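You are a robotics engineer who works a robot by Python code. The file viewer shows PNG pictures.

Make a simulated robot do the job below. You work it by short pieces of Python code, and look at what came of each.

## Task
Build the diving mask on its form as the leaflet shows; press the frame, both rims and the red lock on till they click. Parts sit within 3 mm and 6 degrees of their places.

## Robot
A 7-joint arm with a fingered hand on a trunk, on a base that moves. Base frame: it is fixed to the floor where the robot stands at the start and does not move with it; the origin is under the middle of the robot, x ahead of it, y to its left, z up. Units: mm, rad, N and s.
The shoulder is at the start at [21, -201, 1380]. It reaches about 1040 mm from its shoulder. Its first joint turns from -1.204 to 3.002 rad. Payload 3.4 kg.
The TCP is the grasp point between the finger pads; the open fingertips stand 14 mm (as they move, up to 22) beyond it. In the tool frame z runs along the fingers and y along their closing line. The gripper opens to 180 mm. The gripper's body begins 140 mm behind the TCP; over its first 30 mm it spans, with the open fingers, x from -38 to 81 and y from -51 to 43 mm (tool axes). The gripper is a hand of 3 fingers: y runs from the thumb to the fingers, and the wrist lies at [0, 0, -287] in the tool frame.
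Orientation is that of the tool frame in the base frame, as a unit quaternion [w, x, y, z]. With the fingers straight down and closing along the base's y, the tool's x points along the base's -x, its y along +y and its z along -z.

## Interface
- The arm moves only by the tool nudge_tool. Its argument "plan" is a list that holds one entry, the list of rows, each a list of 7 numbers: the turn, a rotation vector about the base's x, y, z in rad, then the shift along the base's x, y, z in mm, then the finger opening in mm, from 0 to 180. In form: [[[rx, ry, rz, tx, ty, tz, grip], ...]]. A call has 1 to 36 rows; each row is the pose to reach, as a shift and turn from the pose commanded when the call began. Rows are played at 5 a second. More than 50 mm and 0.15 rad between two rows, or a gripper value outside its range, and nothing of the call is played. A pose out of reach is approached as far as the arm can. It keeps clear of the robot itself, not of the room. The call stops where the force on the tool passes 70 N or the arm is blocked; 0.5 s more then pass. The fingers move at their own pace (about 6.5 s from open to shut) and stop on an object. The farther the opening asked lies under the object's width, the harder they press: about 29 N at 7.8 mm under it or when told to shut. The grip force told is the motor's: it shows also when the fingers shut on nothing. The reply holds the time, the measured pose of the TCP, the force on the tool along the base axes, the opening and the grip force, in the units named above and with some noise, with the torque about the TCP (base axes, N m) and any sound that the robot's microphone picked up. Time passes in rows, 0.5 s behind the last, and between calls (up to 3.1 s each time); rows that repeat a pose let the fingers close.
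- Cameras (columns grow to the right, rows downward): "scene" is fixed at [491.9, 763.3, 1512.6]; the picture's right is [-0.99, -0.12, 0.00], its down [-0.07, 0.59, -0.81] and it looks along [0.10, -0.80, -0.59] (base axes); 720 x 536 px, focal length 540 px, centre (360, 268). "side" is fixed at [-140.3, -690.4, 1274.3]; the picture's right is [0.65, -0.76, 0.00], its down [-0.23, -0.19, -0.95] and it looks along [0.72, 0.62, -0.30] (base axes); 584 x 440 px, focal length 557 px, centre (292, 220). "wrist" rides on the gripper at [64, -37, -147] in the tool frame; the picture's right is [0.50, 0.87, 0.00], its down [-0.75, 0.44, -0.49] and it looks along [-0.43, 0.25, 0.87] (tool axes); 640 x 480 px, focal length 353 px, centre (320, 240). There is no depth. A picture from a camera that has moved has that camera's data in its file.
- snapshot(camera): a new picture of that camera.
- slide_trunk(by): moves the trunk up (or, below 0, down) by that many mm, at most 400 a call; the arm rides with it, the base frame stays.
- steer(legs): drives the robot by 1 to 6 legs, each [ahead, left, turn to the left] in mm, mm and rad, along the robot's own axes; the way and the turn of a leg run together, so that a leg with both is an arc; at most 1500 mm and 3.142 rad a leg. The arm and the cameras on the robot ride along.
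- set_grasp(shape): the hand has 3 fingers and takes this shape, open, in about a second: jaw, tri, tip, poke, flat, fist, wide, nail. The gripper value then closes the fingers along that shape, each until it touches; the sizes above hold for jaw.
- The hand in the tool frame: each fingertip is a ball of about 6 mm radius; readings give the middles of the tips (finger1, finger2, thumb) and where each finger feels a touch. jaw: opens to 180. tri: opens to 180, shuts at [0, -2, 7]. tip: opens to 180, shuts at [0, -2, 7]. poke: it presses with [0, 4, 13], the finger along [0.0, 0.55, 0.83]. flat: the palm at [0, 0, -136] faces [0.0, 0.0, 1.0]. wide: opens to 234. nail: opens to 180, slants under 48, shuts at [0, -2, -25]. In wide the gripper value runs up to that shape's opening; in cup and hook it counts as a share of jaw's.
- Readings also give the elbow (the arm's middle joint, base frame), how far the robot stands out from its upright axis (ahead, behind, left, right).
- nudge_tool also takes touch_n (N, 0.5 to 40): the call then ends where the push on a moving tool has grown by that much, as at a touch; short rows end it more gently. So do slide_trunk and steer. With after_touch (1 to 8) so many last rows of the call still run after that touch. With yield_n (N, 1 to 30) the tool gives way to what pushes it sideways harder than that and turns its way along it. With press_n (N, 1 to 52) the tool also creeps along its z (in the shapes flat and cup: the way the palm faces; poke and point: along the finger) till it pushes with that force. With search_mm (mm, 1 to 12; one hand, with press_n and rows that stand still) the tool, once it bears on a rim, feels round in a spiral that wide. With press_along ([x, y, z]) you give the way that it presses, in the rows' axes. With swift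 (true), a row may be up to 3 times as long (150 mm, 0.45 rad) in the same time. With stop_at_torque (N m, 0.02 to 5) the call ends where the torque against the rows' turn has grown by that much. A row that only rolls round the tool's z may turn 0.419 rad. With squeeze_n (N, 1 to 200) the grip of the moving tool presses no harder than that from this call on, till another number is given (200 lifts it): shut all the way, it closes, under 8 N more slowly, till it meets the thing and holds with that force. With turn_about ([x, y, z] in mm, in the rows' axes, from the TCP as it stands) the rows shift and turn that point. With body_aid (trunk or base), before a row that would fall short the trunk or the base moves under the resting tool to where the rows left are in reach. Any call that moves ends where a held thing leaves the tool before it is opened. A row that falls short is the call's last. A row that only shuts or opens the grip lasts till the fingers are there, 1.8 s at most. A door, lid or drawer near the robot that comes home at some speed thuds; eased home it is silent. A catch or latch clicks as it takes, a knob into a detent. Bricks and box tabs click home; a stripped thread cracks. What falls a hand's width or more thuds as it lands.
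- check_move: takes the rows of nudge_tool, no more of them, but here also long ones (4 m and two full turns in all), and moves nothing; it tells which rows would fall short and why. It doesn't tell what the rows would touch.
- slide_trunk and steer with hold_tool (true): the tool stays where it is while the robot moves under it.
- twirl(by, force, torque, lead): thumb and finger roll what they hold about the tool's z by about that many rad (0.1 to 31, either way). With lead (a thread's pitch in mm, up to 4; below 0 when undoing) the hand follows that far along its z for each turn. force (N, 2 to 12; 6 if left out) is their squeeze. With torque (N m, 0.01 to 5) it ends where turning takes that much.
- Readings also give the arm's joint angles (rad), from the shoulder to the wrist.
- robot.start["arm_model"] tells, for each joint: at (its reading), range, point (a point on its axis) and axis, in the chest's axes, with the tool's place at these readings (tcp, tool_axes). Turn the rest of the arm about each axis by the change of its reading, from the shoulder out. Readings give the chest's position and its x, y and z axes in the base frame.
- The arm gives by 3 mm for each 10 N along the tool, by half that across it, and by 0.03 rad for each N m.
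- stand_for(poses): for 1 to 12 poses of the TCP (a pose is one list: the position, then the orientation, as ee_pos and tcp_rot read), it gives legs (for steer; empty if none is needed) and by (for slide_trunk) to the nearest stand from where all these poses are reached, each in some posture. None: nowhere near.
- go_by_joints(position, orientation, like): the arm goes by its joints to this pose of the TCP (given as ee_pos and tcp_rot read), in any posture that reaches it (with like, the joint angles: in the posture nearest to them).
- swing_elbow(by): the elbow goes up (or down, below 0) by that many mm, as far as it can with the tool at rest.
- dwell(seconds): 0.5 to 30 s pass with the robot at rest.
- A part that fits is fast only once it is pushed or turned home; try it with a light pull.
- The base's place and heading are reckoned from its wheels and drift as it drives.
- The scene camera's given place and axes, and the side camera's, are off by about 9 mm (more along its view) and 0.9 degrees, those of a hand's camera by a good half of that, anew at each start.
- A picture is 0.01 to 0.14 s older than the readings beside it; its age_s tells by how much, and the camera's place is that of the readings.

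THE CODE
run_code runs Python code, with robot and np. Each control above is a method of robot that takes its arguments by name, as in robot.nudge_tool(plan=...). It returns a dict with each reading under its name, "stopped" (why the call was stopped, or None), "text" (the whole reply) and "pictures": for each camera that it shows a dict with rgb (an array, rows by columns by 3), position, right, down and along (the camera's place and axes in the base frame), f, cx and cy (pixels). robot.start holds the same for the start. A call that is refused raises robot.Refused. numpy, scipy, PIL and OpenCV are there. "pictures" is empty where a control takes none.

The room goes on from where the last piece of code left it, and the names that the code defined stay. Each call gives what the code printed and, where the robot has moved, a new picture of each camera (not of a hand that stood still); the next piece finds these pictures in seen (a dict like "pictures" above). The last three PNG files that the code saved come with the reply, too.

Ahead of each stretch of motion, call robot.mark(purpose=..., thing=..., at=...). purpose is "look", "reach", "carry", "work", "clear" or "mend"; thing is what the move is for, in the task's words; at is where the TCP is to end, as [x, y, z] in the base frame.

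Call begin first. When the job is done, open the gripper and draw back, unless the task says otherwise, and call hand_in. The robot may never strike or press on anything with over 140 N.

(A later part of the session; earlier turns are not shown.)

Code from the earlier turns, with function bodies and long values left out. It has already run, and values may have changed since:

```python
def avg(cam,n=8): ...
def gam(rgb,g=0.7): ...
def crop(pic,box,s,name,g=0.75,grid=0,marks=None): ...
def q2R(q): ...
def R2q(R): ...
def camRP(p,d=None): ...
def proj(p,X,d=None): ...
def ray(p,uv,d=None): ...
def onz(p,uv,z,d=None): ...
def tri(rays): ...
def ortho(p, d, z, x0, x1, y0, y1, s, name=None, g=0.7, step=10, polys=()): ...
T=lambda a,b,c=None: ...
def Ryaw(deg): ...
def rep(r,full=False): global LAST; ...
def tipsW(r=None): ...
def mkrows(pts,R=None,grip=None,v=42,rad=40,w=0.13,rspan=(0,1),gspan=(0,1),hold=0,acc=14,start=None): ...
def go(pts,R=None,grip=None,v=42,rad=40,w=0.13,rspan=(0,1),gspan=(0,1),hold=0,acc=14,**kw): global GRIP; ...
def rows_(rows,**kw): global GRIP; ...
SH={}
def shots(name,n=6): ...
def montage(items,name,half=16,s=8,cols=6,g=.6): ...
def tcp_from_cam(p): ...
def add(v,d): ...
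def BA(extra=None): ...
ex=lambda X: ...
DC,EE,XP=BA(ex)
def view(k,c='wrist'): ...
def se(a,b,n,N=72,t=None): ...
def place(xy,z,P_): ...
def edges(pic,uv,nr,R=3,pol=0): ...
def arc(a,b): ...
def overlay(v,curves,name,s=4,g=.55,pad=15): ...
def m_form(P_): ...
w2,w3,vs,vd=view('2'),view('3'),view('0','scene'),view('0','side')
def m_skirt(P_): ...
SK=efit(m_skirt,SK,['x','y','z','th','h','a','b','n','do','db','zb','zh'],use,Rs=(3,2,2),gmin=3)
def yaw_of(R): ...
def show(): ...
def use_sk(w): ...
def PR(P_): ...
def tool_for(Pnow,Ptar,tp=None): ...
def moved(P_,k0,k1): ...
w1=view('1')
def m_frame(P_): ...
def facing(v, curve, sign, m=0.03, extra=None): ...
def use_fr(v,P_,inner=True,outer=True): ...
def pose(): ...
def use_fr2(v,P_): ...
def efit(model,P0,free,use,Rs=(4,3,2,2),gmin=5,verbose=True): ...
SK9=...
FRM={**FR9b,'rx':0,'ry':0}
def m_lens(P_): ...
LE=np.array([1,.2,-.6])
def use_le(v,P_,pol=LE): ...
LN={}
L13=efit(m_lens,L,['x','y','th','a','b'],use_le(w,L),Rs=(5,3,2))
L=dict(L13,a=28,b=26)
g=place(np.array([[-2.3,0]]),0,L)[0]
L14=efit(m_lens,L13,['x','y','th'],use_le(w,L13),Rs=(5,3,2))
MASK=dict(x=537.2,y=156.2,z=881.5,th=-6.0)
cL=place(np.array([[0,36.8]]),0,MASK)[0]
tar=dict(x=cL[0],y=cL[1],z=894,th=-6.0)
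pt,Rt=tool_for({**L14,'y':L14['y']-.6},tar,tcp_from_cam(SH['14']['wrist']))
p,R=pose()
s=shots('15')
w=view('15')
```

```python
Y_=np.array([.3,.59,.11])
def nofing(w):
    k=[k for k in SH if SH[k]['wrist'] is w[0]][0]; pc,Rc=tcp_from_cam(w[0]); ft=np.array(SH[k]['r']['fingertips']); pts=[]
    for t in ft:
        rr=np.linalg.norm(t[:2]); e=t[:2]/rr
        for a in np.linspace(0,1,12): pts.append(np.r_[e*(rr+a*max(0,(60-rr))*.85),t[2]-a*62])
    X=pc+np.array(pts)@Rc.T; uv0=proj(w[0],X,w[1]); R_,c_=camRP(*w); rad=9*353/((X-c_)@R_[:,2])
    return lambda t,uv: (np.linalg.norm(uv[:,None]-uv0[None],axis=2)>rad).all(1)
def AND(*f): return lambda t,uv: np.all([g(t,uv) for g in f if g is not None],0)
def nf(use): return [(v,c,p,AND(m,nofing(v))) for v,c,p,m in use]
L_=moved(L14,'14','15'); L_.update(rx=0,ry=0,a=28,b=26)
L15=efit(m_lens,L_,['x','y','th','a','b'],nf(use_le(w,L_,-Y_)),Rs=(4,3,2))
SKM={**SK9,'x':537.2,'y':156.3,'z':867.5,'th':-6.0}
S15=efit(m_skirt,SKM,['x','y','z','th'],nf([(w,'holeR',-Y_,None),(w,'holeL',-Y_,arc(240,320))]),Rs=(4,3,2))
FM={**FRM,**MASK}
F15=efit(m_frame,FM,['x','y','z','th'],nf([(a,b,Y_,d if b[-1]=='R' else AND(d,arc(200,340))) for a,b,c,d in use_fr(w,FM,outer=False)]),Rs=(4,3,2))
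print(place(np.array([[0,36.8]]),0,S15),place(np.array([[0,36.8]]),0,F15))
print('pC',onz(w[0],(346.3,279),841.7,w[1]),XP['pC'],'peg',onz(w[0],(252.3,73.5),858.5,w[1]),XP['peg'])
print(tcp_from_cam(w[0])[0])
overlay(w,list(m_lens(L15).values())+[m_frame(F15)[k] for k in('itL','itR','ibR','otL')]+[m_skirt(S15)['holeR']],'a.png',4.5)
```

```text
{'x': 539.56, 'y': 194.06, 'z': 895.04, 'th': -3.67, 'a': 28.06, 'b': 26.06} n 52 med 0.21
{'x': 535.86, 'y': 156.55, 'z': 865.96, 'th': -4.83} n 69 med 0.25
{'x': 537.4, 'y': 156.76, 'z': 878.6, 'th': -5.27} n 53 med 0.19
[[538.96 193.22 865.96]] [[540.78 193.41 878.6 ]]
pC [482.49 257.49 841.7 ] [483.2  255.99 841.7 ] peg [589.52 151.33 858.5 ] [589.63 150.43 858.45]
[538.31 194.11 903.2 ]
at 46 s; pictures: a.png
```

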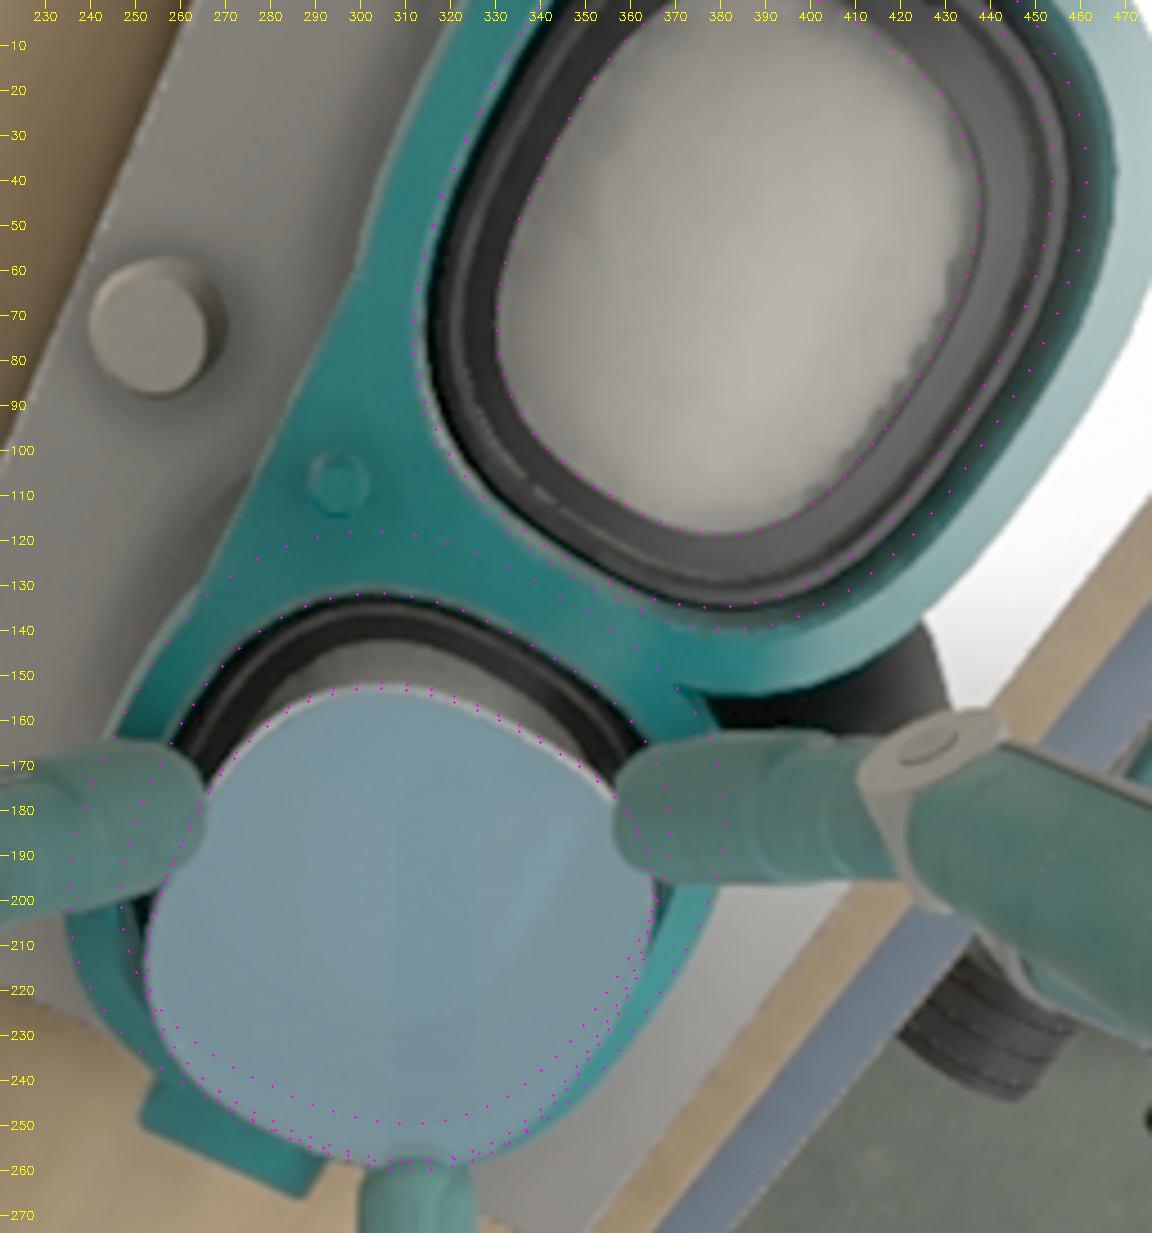

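```python
for k in ('7','10','13','14'):
    v2=view(k,'scene'); v1=view(k,'side')
    efit(m_skirt,{**SK,'x':537.2,'y':156,'z':869.6,'th':-6.05,'zh':-3,'a':25.1,'b':23.2,'db':17.8},['x','y','th'],[(v2,'botL',Y_,arc(0,160)),(v2,'holeR',-Y_,arc(170,20)),(v2,'holeL',-Y_,arc(170,20))],Rs=(2,2))
ortho(w[0],w[1],881,485,595,100,255,8,'a.png',polys=[m_frame({**FM,'x':537.2,'y':157,'th':-6})[k] for k in ('otL','otR')],g=.55)
ortho(w[0],w[1],866.7,485,595,80,235,8,'b.png',polys=[m_skirt({**SKM,'x':537.2,'y':157,'th':-6})[k] for k in ('holeL','holeR')],g=.5)
ortho(w[0],w[1],894,500,580,154,234,10,'c.png',polys=[m_lens({**L15,'th':-6})['t']],g=.8)
```

```text
{'x': 538.35, 'y': 155.55, 'z': 869.6, 'th': -6.0} n 119 med 0.13
{'x': 538.43, 'y': 155.41, 'z': 869.6, 'th': -6.0} n 119 med 0.17
{'x': 538.18, 'y': 155.31, 'z': 869.6, 'th': -6.09} n 119 med 0.16
{'x': 538.18, 'y': 155.32, 'z': 869.6, 'th': -6.09} n 119 med 0.15
at 46 s; pictures: a.png, b.png, c.png
```

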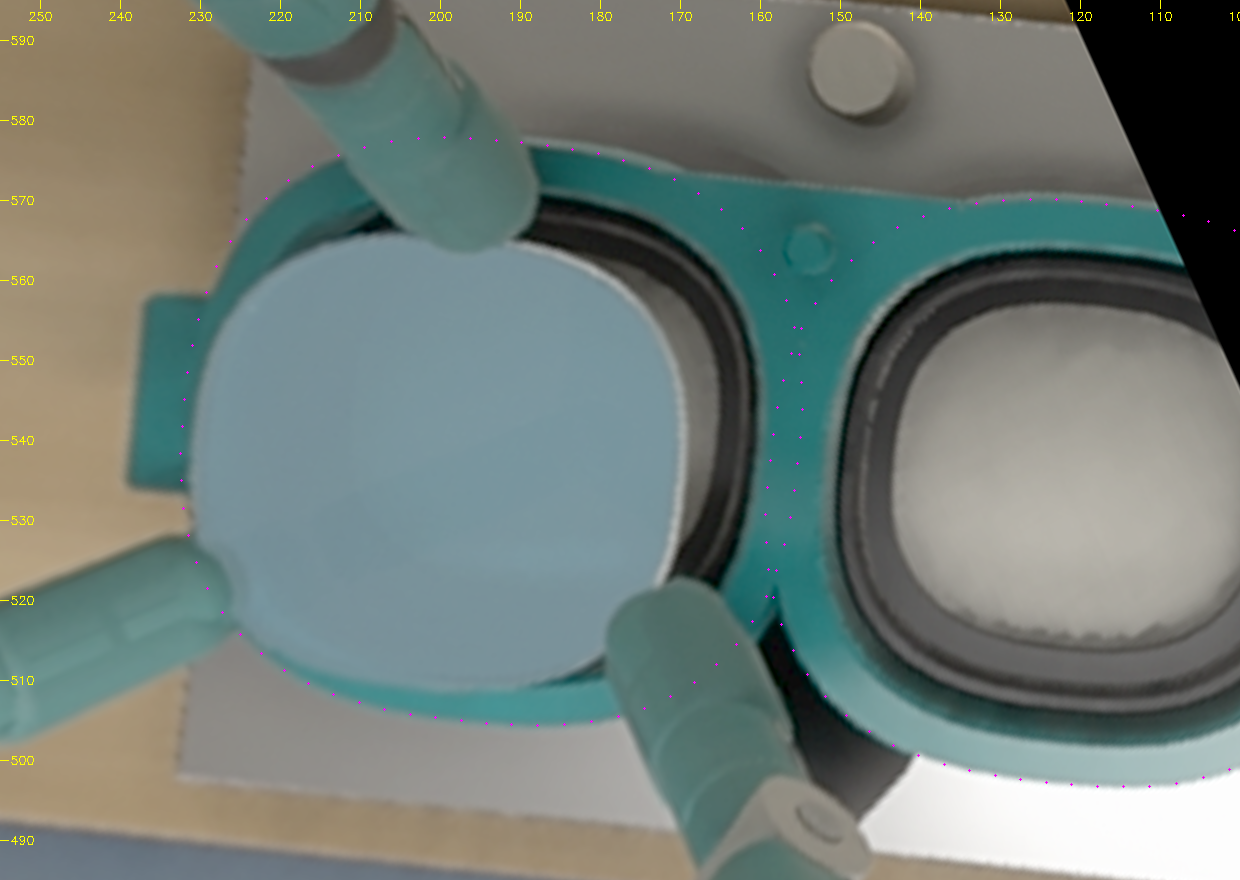

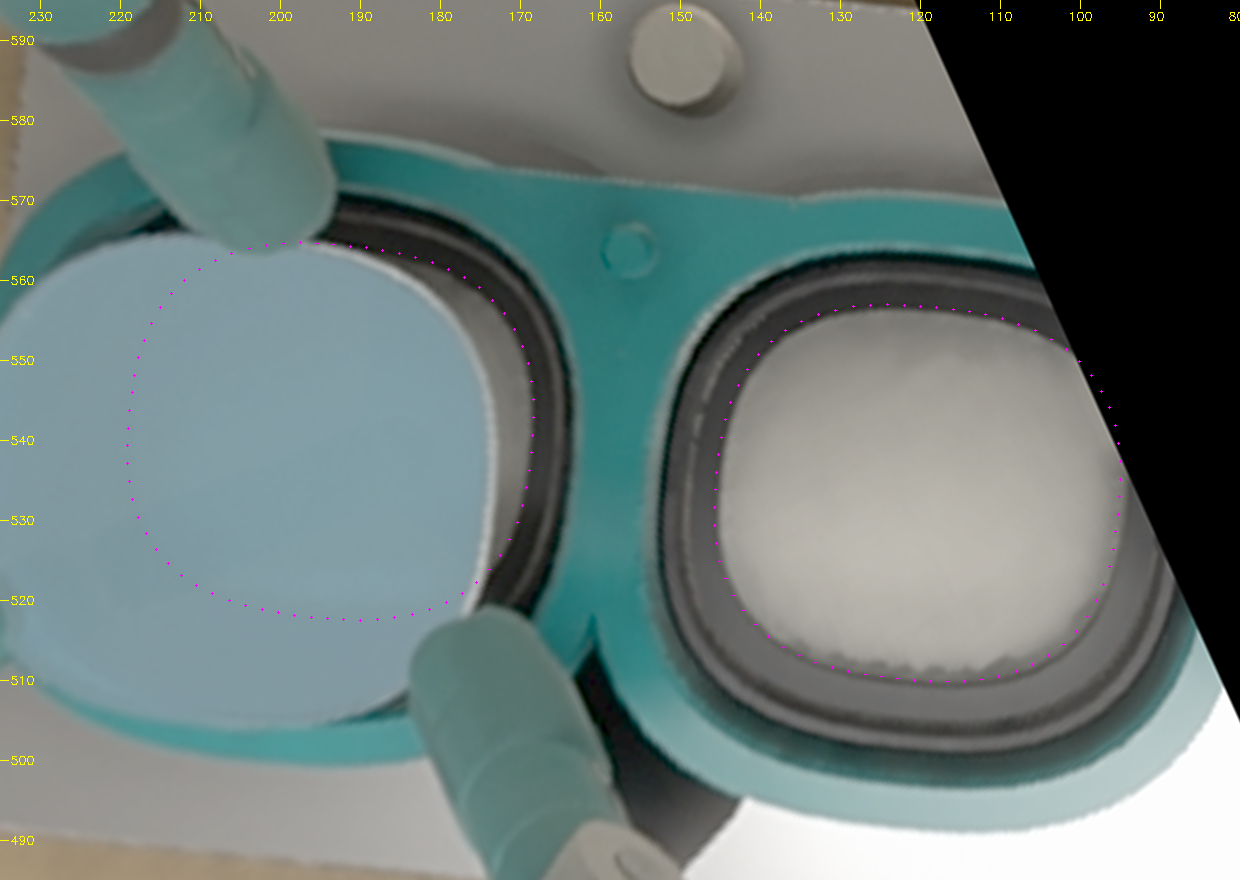

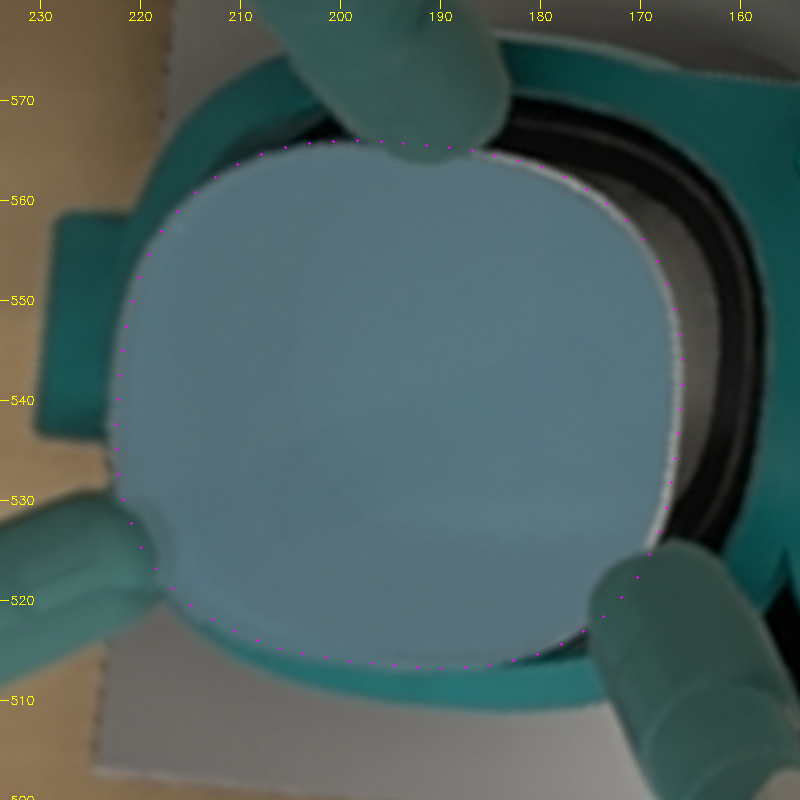

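```python
r=rows_([[0,0,0,1.0,-0.7,-2,44],[0,0,0,1.3,-0.9,-5,44],[0,0,0,1.3,-0.9,-6.8,44],[0,0,0,1.3,-0.9,-6.8,44]],squeeze_n=3); show()
s=shots('16'); w=view('16')
def rel_lens(k,L_,eye,show_=True):
    w=view(k)
    Lk=efit(m_lens,L_,['x','y'],nf(use_le(w,L_,-np.array([.3,.59,.3]))),Rs=(4,3,2))
    if eye=='L': uS=[(w,'holeR',-Y_,arc(-30,130)),(w,'holeL',-Y_,arc(250,310))]
    else: uS=[(w,'holeR',-Y_,arc(250,310))]
    uF=[(w,'otR',Y_,arc(150,200)),(w,'otL',Y_,arc(130,190)),(w,'otL',Y_,arc(10,60)),(w,'otR',Y_,arc(-30,10))]
    Sk=efit(m_skirt,SKM,['x','y'],nf(uS),Rs=(4,3,2))
    Fk=efit(m_frame,FM,['x','y'],nf(uF),Rs=(4,3,2))
    sg=1 if eye=='L' else -1
    for Q in (Sk,Fk): print('seat - lens',(place(np.array([[0,36.8*sg]]),0,Q)[0]-[Lk['x'],Lk['y'],Lk['z']]))
    return Lk
rel_lens('15',{**L15,'th':-6},'L'); L_=moved({**L15,'th':-6},'15','16'); L16=rel_lens('16',L_,'L')
```

```text
stopped None
clock: 46.6 | ee_pos: [539.4, 192.2, 896.1] | tcp_rot: [-0.001, -0.672, 0.74, 0.0] | wrist_force: [0.4, 0.0, 3.5] | wrist_torque: [-0.02, -0.07, 0.04] | finger_gap: 53.7 | gripper_force: 2.3 | fingertips: [[28.1, 16.9, 6.1], [-27.9, 16.8, 6.2], [0.5, -32.3, 7.9]] | touch: [[25.2, 14.3, 9.1], [-24.7, 14.5, 7.8], [1.4, -30.4, 9.3]] | joint angles: [1.063, 0.468, -1.501, 1.88, 1.087, -1.557, -1.637] | joints allow a turn about the tool's z of: [5.061, -1.396]
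cam-tcp [540.17 192.05 895.88] yaw 84.44 z-axis [-0.002, -0.0023, -1.0]
{'x': 539.51, 'y': 194.11, 'z': 895.04, 'th': -6.0} n 52 med 0.22
{'x': 536.6, 'y': 156.45, 'z': 867.5, 'th': -6.0} n 46 med 0.15
{'x': 537.08, 'y': 156.24, 'z': 881.5, 'th': -6.0} n 29 med 0.05
seat - lens [  0.94  -1.06 -27.54]
seat - lens [  1.41  -1.27 -13.54]
{'x': 542.17, 'y': 191.74, 'z': 887.5, 'th': -5.99} n 52 med 0.2
{'x': 537.52, 'y': 155.54, 'z': 867.5, 'th': -6.0} n 35 med 0.13
{'x': 538.33, 'y': 154.2, 'z': 881.5, 'th': -6.0} n 31 med 0.25
seat - lens [ -0.8    0.39 -20.  ]
seat - lens [ 0.01 -0.94 -6.  ]
at 47 s; pictures: scene, wrist, side
```

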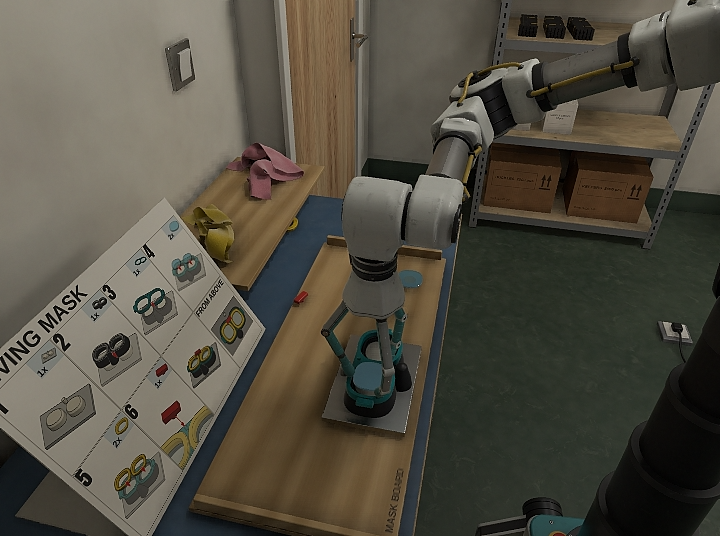

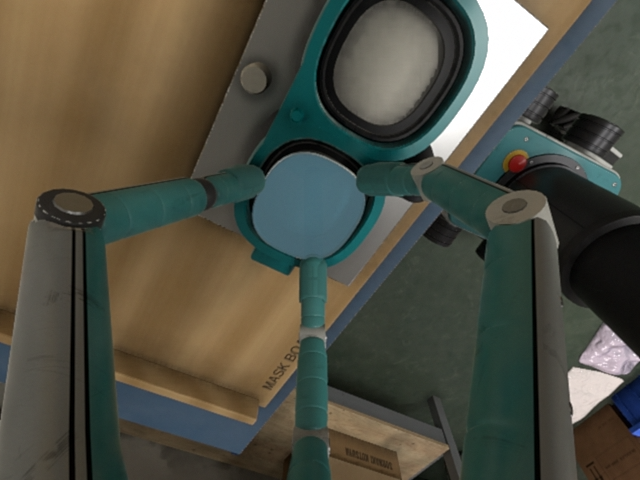

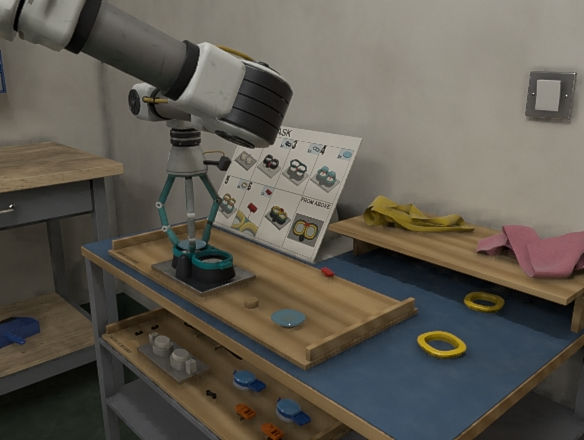

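```python
r=rows_([[0,0,0,-0.1,0,2,44],[0,0,0,-0.1,0,2,44],[0,0,0,-0.1,0,2,68]]); show()
s=shots('17'); w=view('17')
crop(s['wrist'],(210,100,410,300),6,'a.png',g=.55,grid=10)
crop(s['scene'],(330,320,420,425),10,'b.png',g=.5,grid=10)
```

```text
stopped None
clock: 48.3 | ee_pos: [539.0, 192.6, 896.7] | tcp_rot: [-0.001, -0.672, 0.74, 0.0] | wrist_force: [-0.6, 0.1, -0.6] | mean force: [-0.05, -0.09, -0.1] | wrist_torque: [-0.04, 0.02, 0.0] | finger_gap: 68.0 | gripper_force: 0.1 | fingertips: [[35.2, 20.5, 6.3], [-34.4, 20.6, 6.5], [0.0, -39.5, 7.6]] | joint angles: [1.063, 0.469, -1.501, 1.883, 1.089, -1.559, -1.635] | joints allow a turn about the tool's z of: [5.061, -1.396]
cam-tcp [539.4  192.5  897.19] yaw 84.47 z-axis [-0.0022, -0.0015, -1.0]
at 48 s; pictures: scene, wrist, side, a.png, b.png
```

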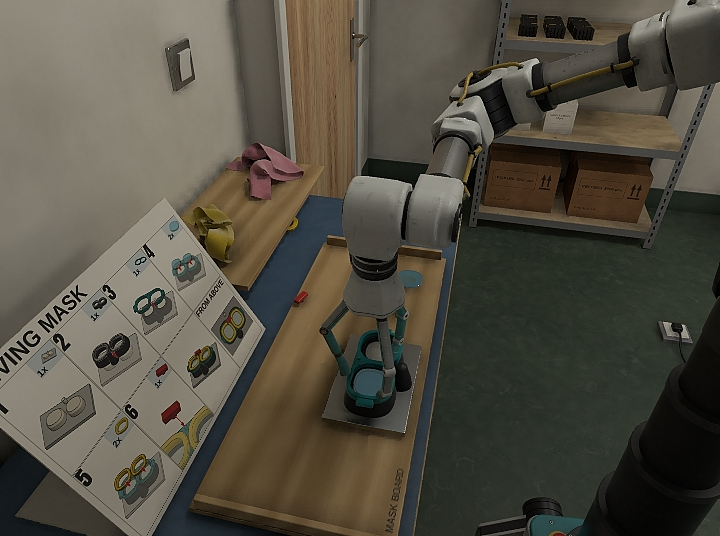

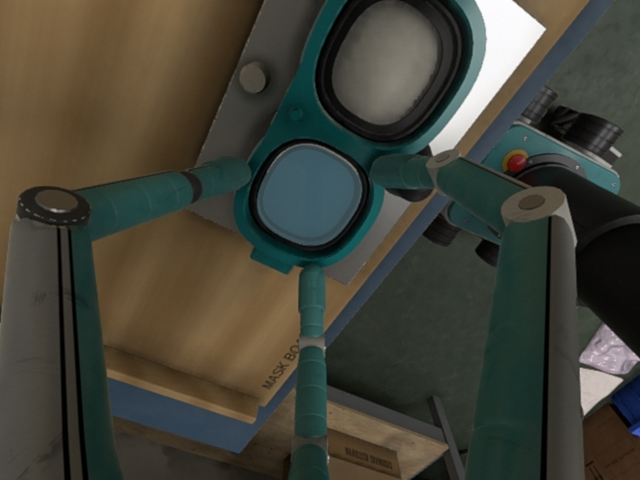

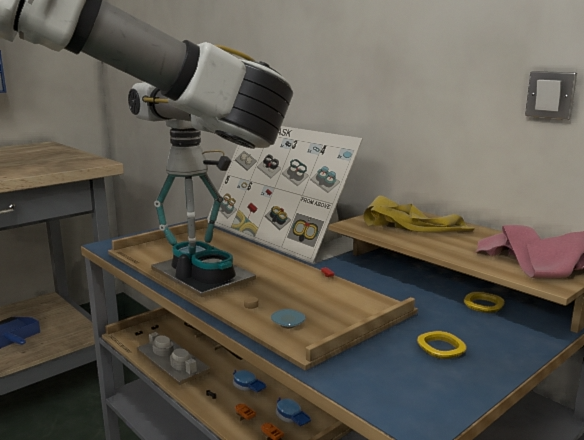

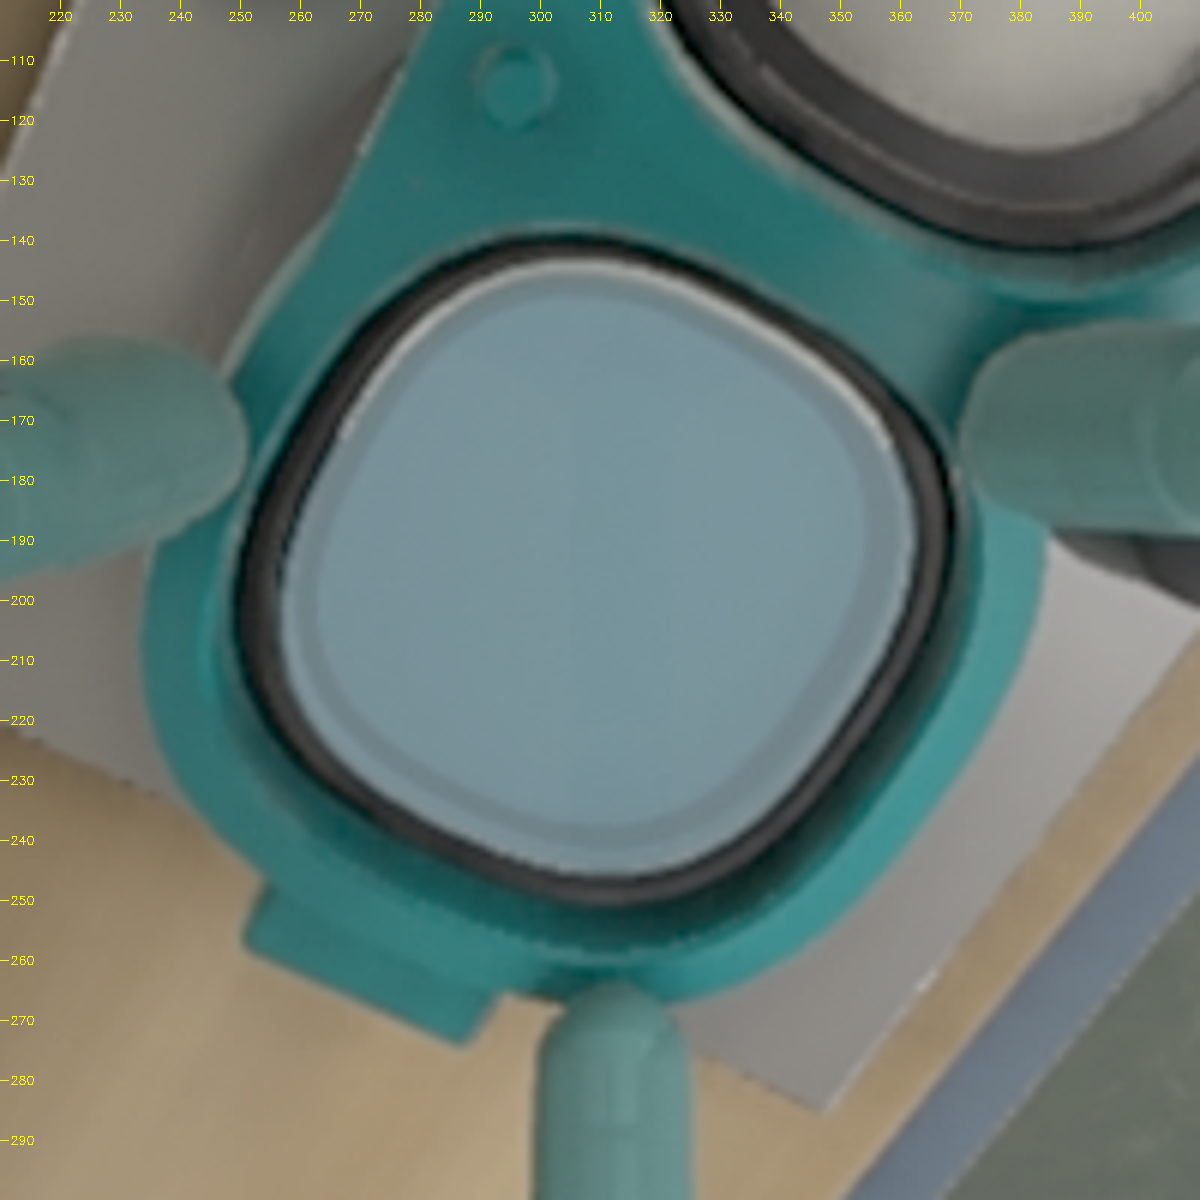

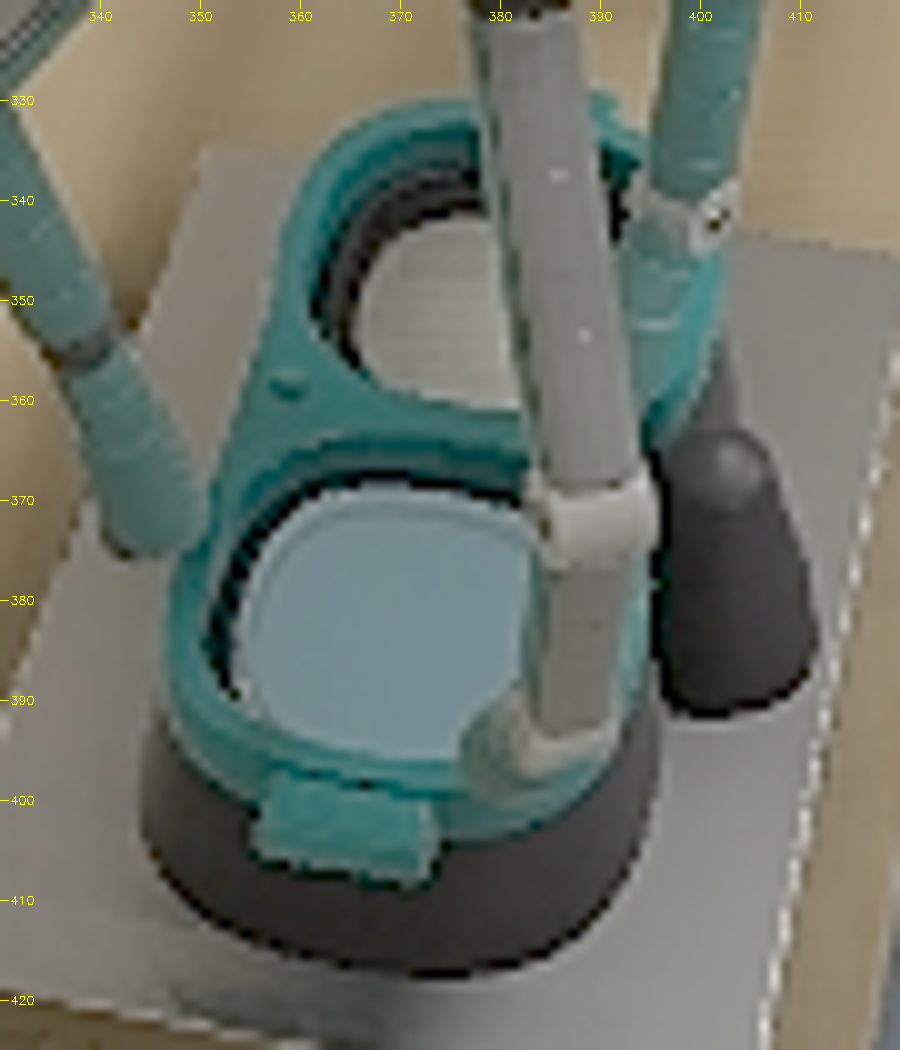

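```python
L_=dict(x=541,y=192.8,z=872,th=-6,a=28.1,b=26.1,n=2.6,H=2.0,rx=0,ry=0)
L17=efit(m_lens,L_,['x','y','z','th','a','b'],use_le(w,L_,-Y_)+[(view('17','scene'),'t',-Y_,arc(230,40))],Rs=(4,3,2))
L=dict(LN['lens1'],a=28,b=26)
L=efit(m_lens,L,['x','y','th'],sum([use_le(v,L) for v in (w1,vs,vd,view('13'),view('14'))],[]),Rs=(3,2,2))
g=place(np.array([[-2.0,0]]),0,L)[0]; g[2]=852.3; p,R=pose(); LN['lens1']=L
robot.mark(purpose='reach',thing='second lens',at=g.tolist())
go([p+[0,0,32],g+[0,0,68],g],Ryaw(90+L['th']),grip=72,v=30,acc=6,rad=26,rspan=(.1,.8),gspan=(.1,.3),hold=2); show()
s=shots('18'); w=view('18')
L18=efit(m_lens,L,['x','y','th'],nf(use_le(w,L)),Rs=(5,3,2))
```

```text
{'x': 540.94, 'y': 192.46, 'z': 874.18, 'th': -4.93, 'a': 28.19, 'b': 26.12} n 106 med 0.16
{'x': 493.2, 'y': -119.46, 'z': 845.03, 'th': 0.57} n 270 med 0.24
rows 21 stopped None
clock: 52.6 | ee_pos: [492.7, -119.3, 852.5] | tcp_rot: [-0.001, 0.711, -0.703, 0.002] | wrist_force: [-0.1, 0.1, -0.3] | mean force: [0.04, 0.1, -0.36] | wrist_torque: [-0.02, 0.01, -0.02] | finger_gap: 71.5 | gripper_force: 0.0 | fingertips: [[34.9, 20.7, 6.9], [-36.1, 21.2, 7.3], [0.1, -42.0, 6.8]] | joint angles: [0.916, 1.152, -1.482, 2.047, 1.075, -1.25, -2.18] | joints allow a turn about the tool's z of: [5.934, -0.873]
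cam-tcp [ 492.98 -118.93  851.97] yaw 90.65 z-axis [0.0034, -0.0012, -1.0]
{'x': 493.15, 'y': -120.12, 'z': 845.03, 'th': -5.62} n 69 med 0.56
at 53 s; pictures: scene, wrist, side
```

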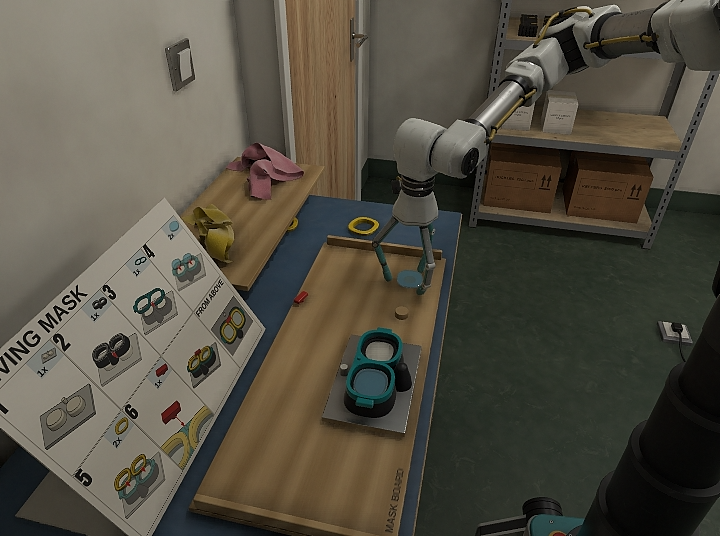

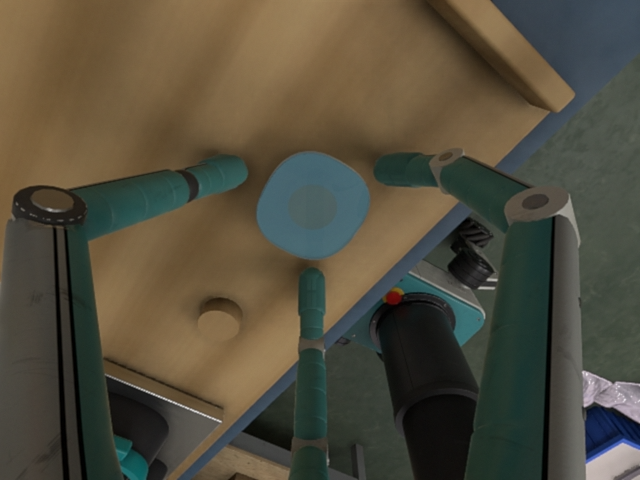

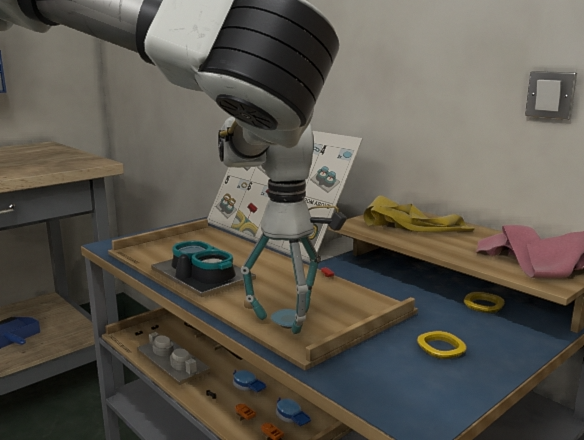

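```python
r=rows_([[0,0,0,-1,-0.5,0.4,66]]+[[0,0,0,-1,-0.5,0.4,44]]*2,squeeze_n=5); show()
s=shots('19'); w=view('19')
def lens_outline(w,L_,pol,z=None,R=3):
    P_=dict(L_)
    c=place(se(P_['a'],P_['b'],P_['n'],180),-1,P_); uv=proj(w[0],c,w[1]); tg=np.roll(uv,-1,0)-np.roll(uv,1,0); nr=np.c_[tg[:,1],-tg[:,0]]; nr/=np.linalg.norm(nr,axis=1)[:,None]
    if ((uv-uv.mean(0))*nr).sum()<0: nr=-nr
    e,g=edges(w[0],uv,nr,R,pol); ok=(g>3)&nofing(w)(None,uv); X=np.array([onz(w[0],q,P_['z']-1,w[1]) for q in e[ok]])[:,:2]-[P_['x'],P_['y']]
    t=np.arctan2(X[:,1],X[:,0]); rr=np.linalg.norm(X,axis=1); A=np.c_[np.ones_like(t),np.cos(t),np.sin(t),np.cos(2*t),np.sin(2*t),np.cos(4*t),np.sin(4*t)]; W=np.ones_like(t)
    for i in range(6): k=np.linalg.lstsq(A*W[:,None],rr*W,rcond=None)[0]; W=1/np.sqrt(1+((A@k-rr)/.15)**2)
    print('r',round(k[0],2),'c',k[1:3]+[P_['x'],P_['y']],'th2',round(np.degrees(np.arctan2(-k[4],-k[3]))/2,1),'amp2',round(np.hypot(k[3],k[4]),2),'th4',round(np.degrees(np.arctan2(-k[6],-k[5]))/4,1),'amp4',round(np.hypot(k[5],k[6]),2),'n',ok.sum(),'med',round(np.median(np.abs(A@k-rr)),3))
    return k
L19=efit(m_lens,L,['x','y','th','a','b'],nf(use_le(w,L)),Rs=(5,3,2))
lens_outline(w,L19,LE); lens_outline(w,L19,-Y_); lens_outline(w,L19,-np.array([0,.3,1]))
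lens_outline(view('17'),L17,-Y_); lens_outline(view('15'),L15,-Y_); lens_outline(view('14'),L14,-Y_); lens_outline(view('14'),L14,LE)
overlay(w,m_lens(L19),'a.png',6,pad=30)
```

```text
stopped None
clock: 53.9 | ee_pos: [490.1, -119.8, 853.5] | tcp_rot: [-0.001, 0.711, -0.703, 0.002] | wrist_force: [0.2, 0.1, 0.1] | mean force: [-0.02, -0.09, -0.04] | wrist_torque: [-0.03, 0.01, -0.04] | finger_gap: 52.1 | gripper_force: 5.0 | fingertips: [[28.8, 16.9, 7.4], [-27.7, 16.4, 7.0], [-0.1, -31.9, 6.5]] | touch: [[24.4, 14.1, 6.0], [-23.7, 14.1, 7.0], [-0.2, -27.2, 7.5]] | joint angles: [0.916, 1.157, -1.482, 2.051, 1.077, -1.25, -2.182] | joints allow a turn about the tool's z of: [5.934, -0.873]
cam-tcp [ 490.48 -119.55  852.45] yaw 90.64 z-axis [0.0034, 0.0, -1.0]
{'x': 492.34, 'y': -119.97, 'z': 845.03, 'th': -2.44, 'a': 27.16, 'b': 25.56} n 54 med 0.16
r 27.78 c [ 492.22 -119.9 ] th2 -4.0 amp2 0.98 th4 -1.4 amp4 1.12 n 134 med 0.084
r 27.63 c [ 493.09 -120.37] th2 2.0 amp2 1.73 th4 0.1 amp4 0.74 n 123 med 0.103
r 28.08 c [ 492.2  -120.14] th2 5.2 amp2 1.33 th4 0.6 amp4 1.02 n 128 med 0.088
r 28.56 c [540.82 192.62] th2 -1.5 amp2 1.28 th4 -5.5 amp4 0.99 n 180 med 0.081
r 28.49 c [539.55 194.23] th2 -1.2 amp2 1.22 th4 -3.7 amp4 0.91 n 130 med 0.1
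r 27.97 c [502.96 -19.5 ] th2 -6.8 amp2 1.65 th4 -11.4 amp4 0.91 n 119 med 0.081
r 28.04 c [502.4 -19.2] th2 -14.5 amp2 0.82 th4 -12.7 amp4 1.06 n 132 med 0.079
at 54 s; pictures: scene, wrist, side, a.png
```

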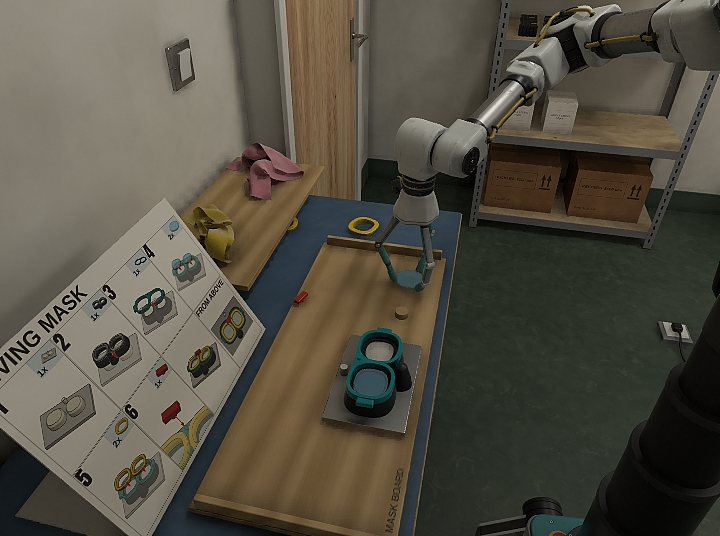

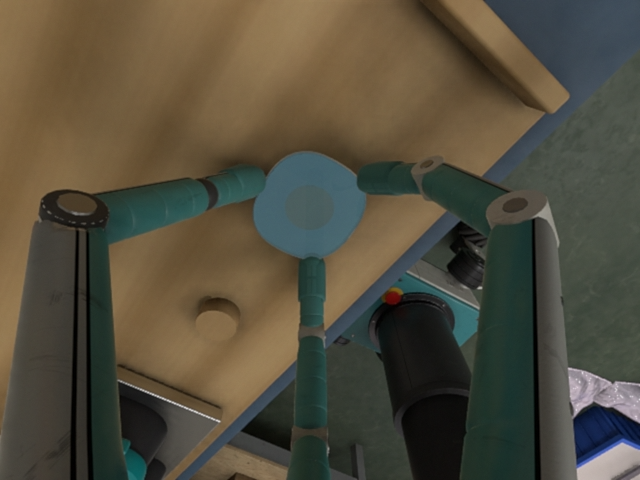

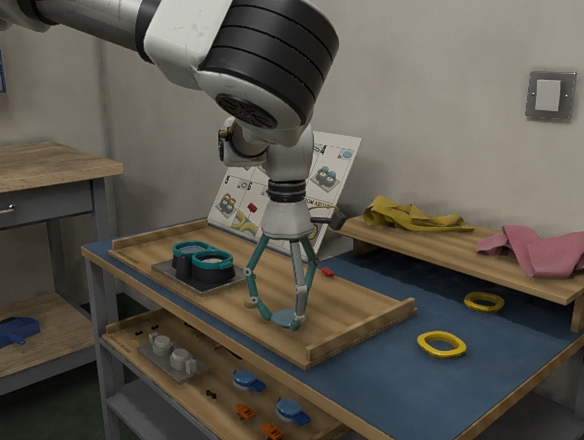

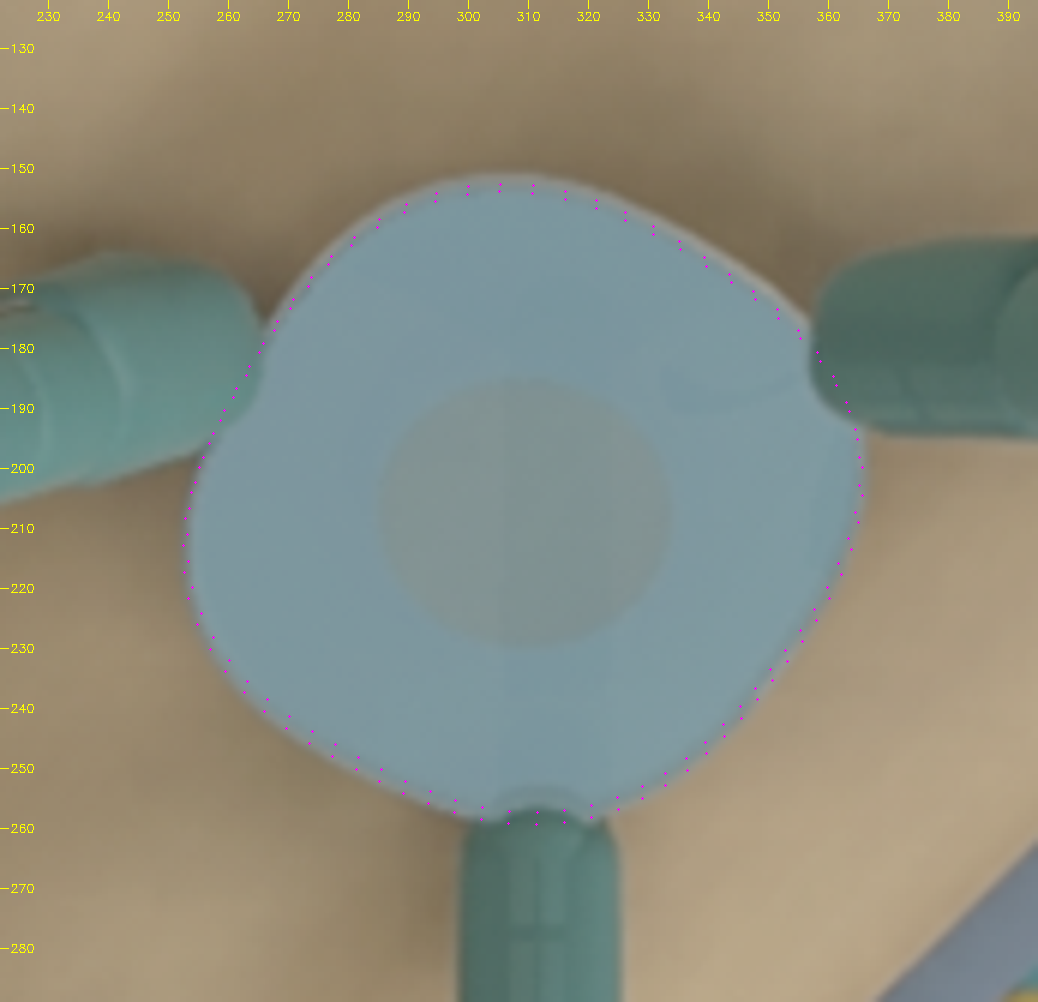

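```python
pt=np.array([532.3,119.3,900.]); p,R=pose()
robot.mark(purpose='carry',thing='second lens',at=[532.1,119.5,897])
go([p+[0,0,68],pt+[0,0,22],pt],Ryaw(86.1),v=28,acc=7,rad=24,rspan=(.2,.8),hold=2); show()
s=shots('20'); w=view('20')
L_=moved(L19,'19','20'); L_.update(rx=0,ry=0,a=28.06,b=26.06)
L20=efit(m_lens,L_,['x','y','th','a','b'],nf(use_le(w,L_,-Y_)),Rs=(4,3,2)); lens_outline(w,L20,-Y_)
uF=[(w,'otR',Y_,arc(150,240)),(w,'otL',Y_,arc(130,190)),(w,'otL',Y_,arc(0,60)),(w,'otR',Y_,arc(-60,10))]
F20=efit(m_frame,FM,['x','y'],nf(uF),Rs=(4,3,2)); F20b=efit(m_frame,FM,['x','y','z'],nf(uF),Rs=(4,3,2))
LL=efit(m_lens,L17,['x','y'],nf([(w,'t',-Y_,arc(-20,150))]),Rs=(4,3,2))
for Q in (F20,F20b): print(place(np.array([[0,-36.8]]),0,Q)[0]-[L20['x'],L20['y'],L20['z']])
overlay(w,list(m_lens(L20).values())+[m_frame(F20)[k] for k in('otL','otR')],'a.png',5)
```

```text
rows 18 stopped None
clock: 57.6 | ee_pos: [532.4, 118.5, 901.3] | tcp_rot: [-0.001, -0.684, 0.73, 0.001] | wrist_force: [1.2, 0.5, 0.6] | mean force: [0.17, -0.18, 0.12] | wrist_torque: [-0.02, -0.01, -0.01] | finger_gap: 52.1 | gripper_force: 5.3 | fingertips: [[27.7, 17.4, 7.5], [-27.7, 16.4, 7.0], [-0.1, -31.9, 6.5]] | touch: [[24.3, 15.3, 7.2], [-24.2, 14.6, 6.6], [-0.6, -26.4, 7.1]] | joint angles: [1.047, 0.651, -1.478, 1.997, 1.094, -1.534, -1.735] | joints allow a turn about the tool's z of: [5.061, -1.396]
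cam-tcp [532.21 119.11 900.86] yaw 86.31 z-axis [-0.0025, 0.0011, -1.0]
{'x': 533.45, 'y': 118.45, 'z': 894.04, 'th': -4.55, 'a': 28.04, 'b': 25.77} n 52 med 0.16
r 28.34 c [533.37 118.64] th2 -1.3 amp2 1.36 th4 -5.5 amp4 0.98 n 132 med 0.068
{'x': 536.87, 'y': 156.82, 'z': 881.5, 'th': -6.0} n 40 med 0.7
{'x': 536.97, 'y': 157.52, 'z': 880.29, 'th': -6.0} n 40 med 0.2
{'x': 540.36, 'y': 192.86, 'z': 874.18, 'th': -4.93} n 35 med 0.09
[ -0.43   1.77 -12.54]
[ -0.33   2.48 -13.75]
at 58 s; pictures: scene, wrist, side, a.png
```

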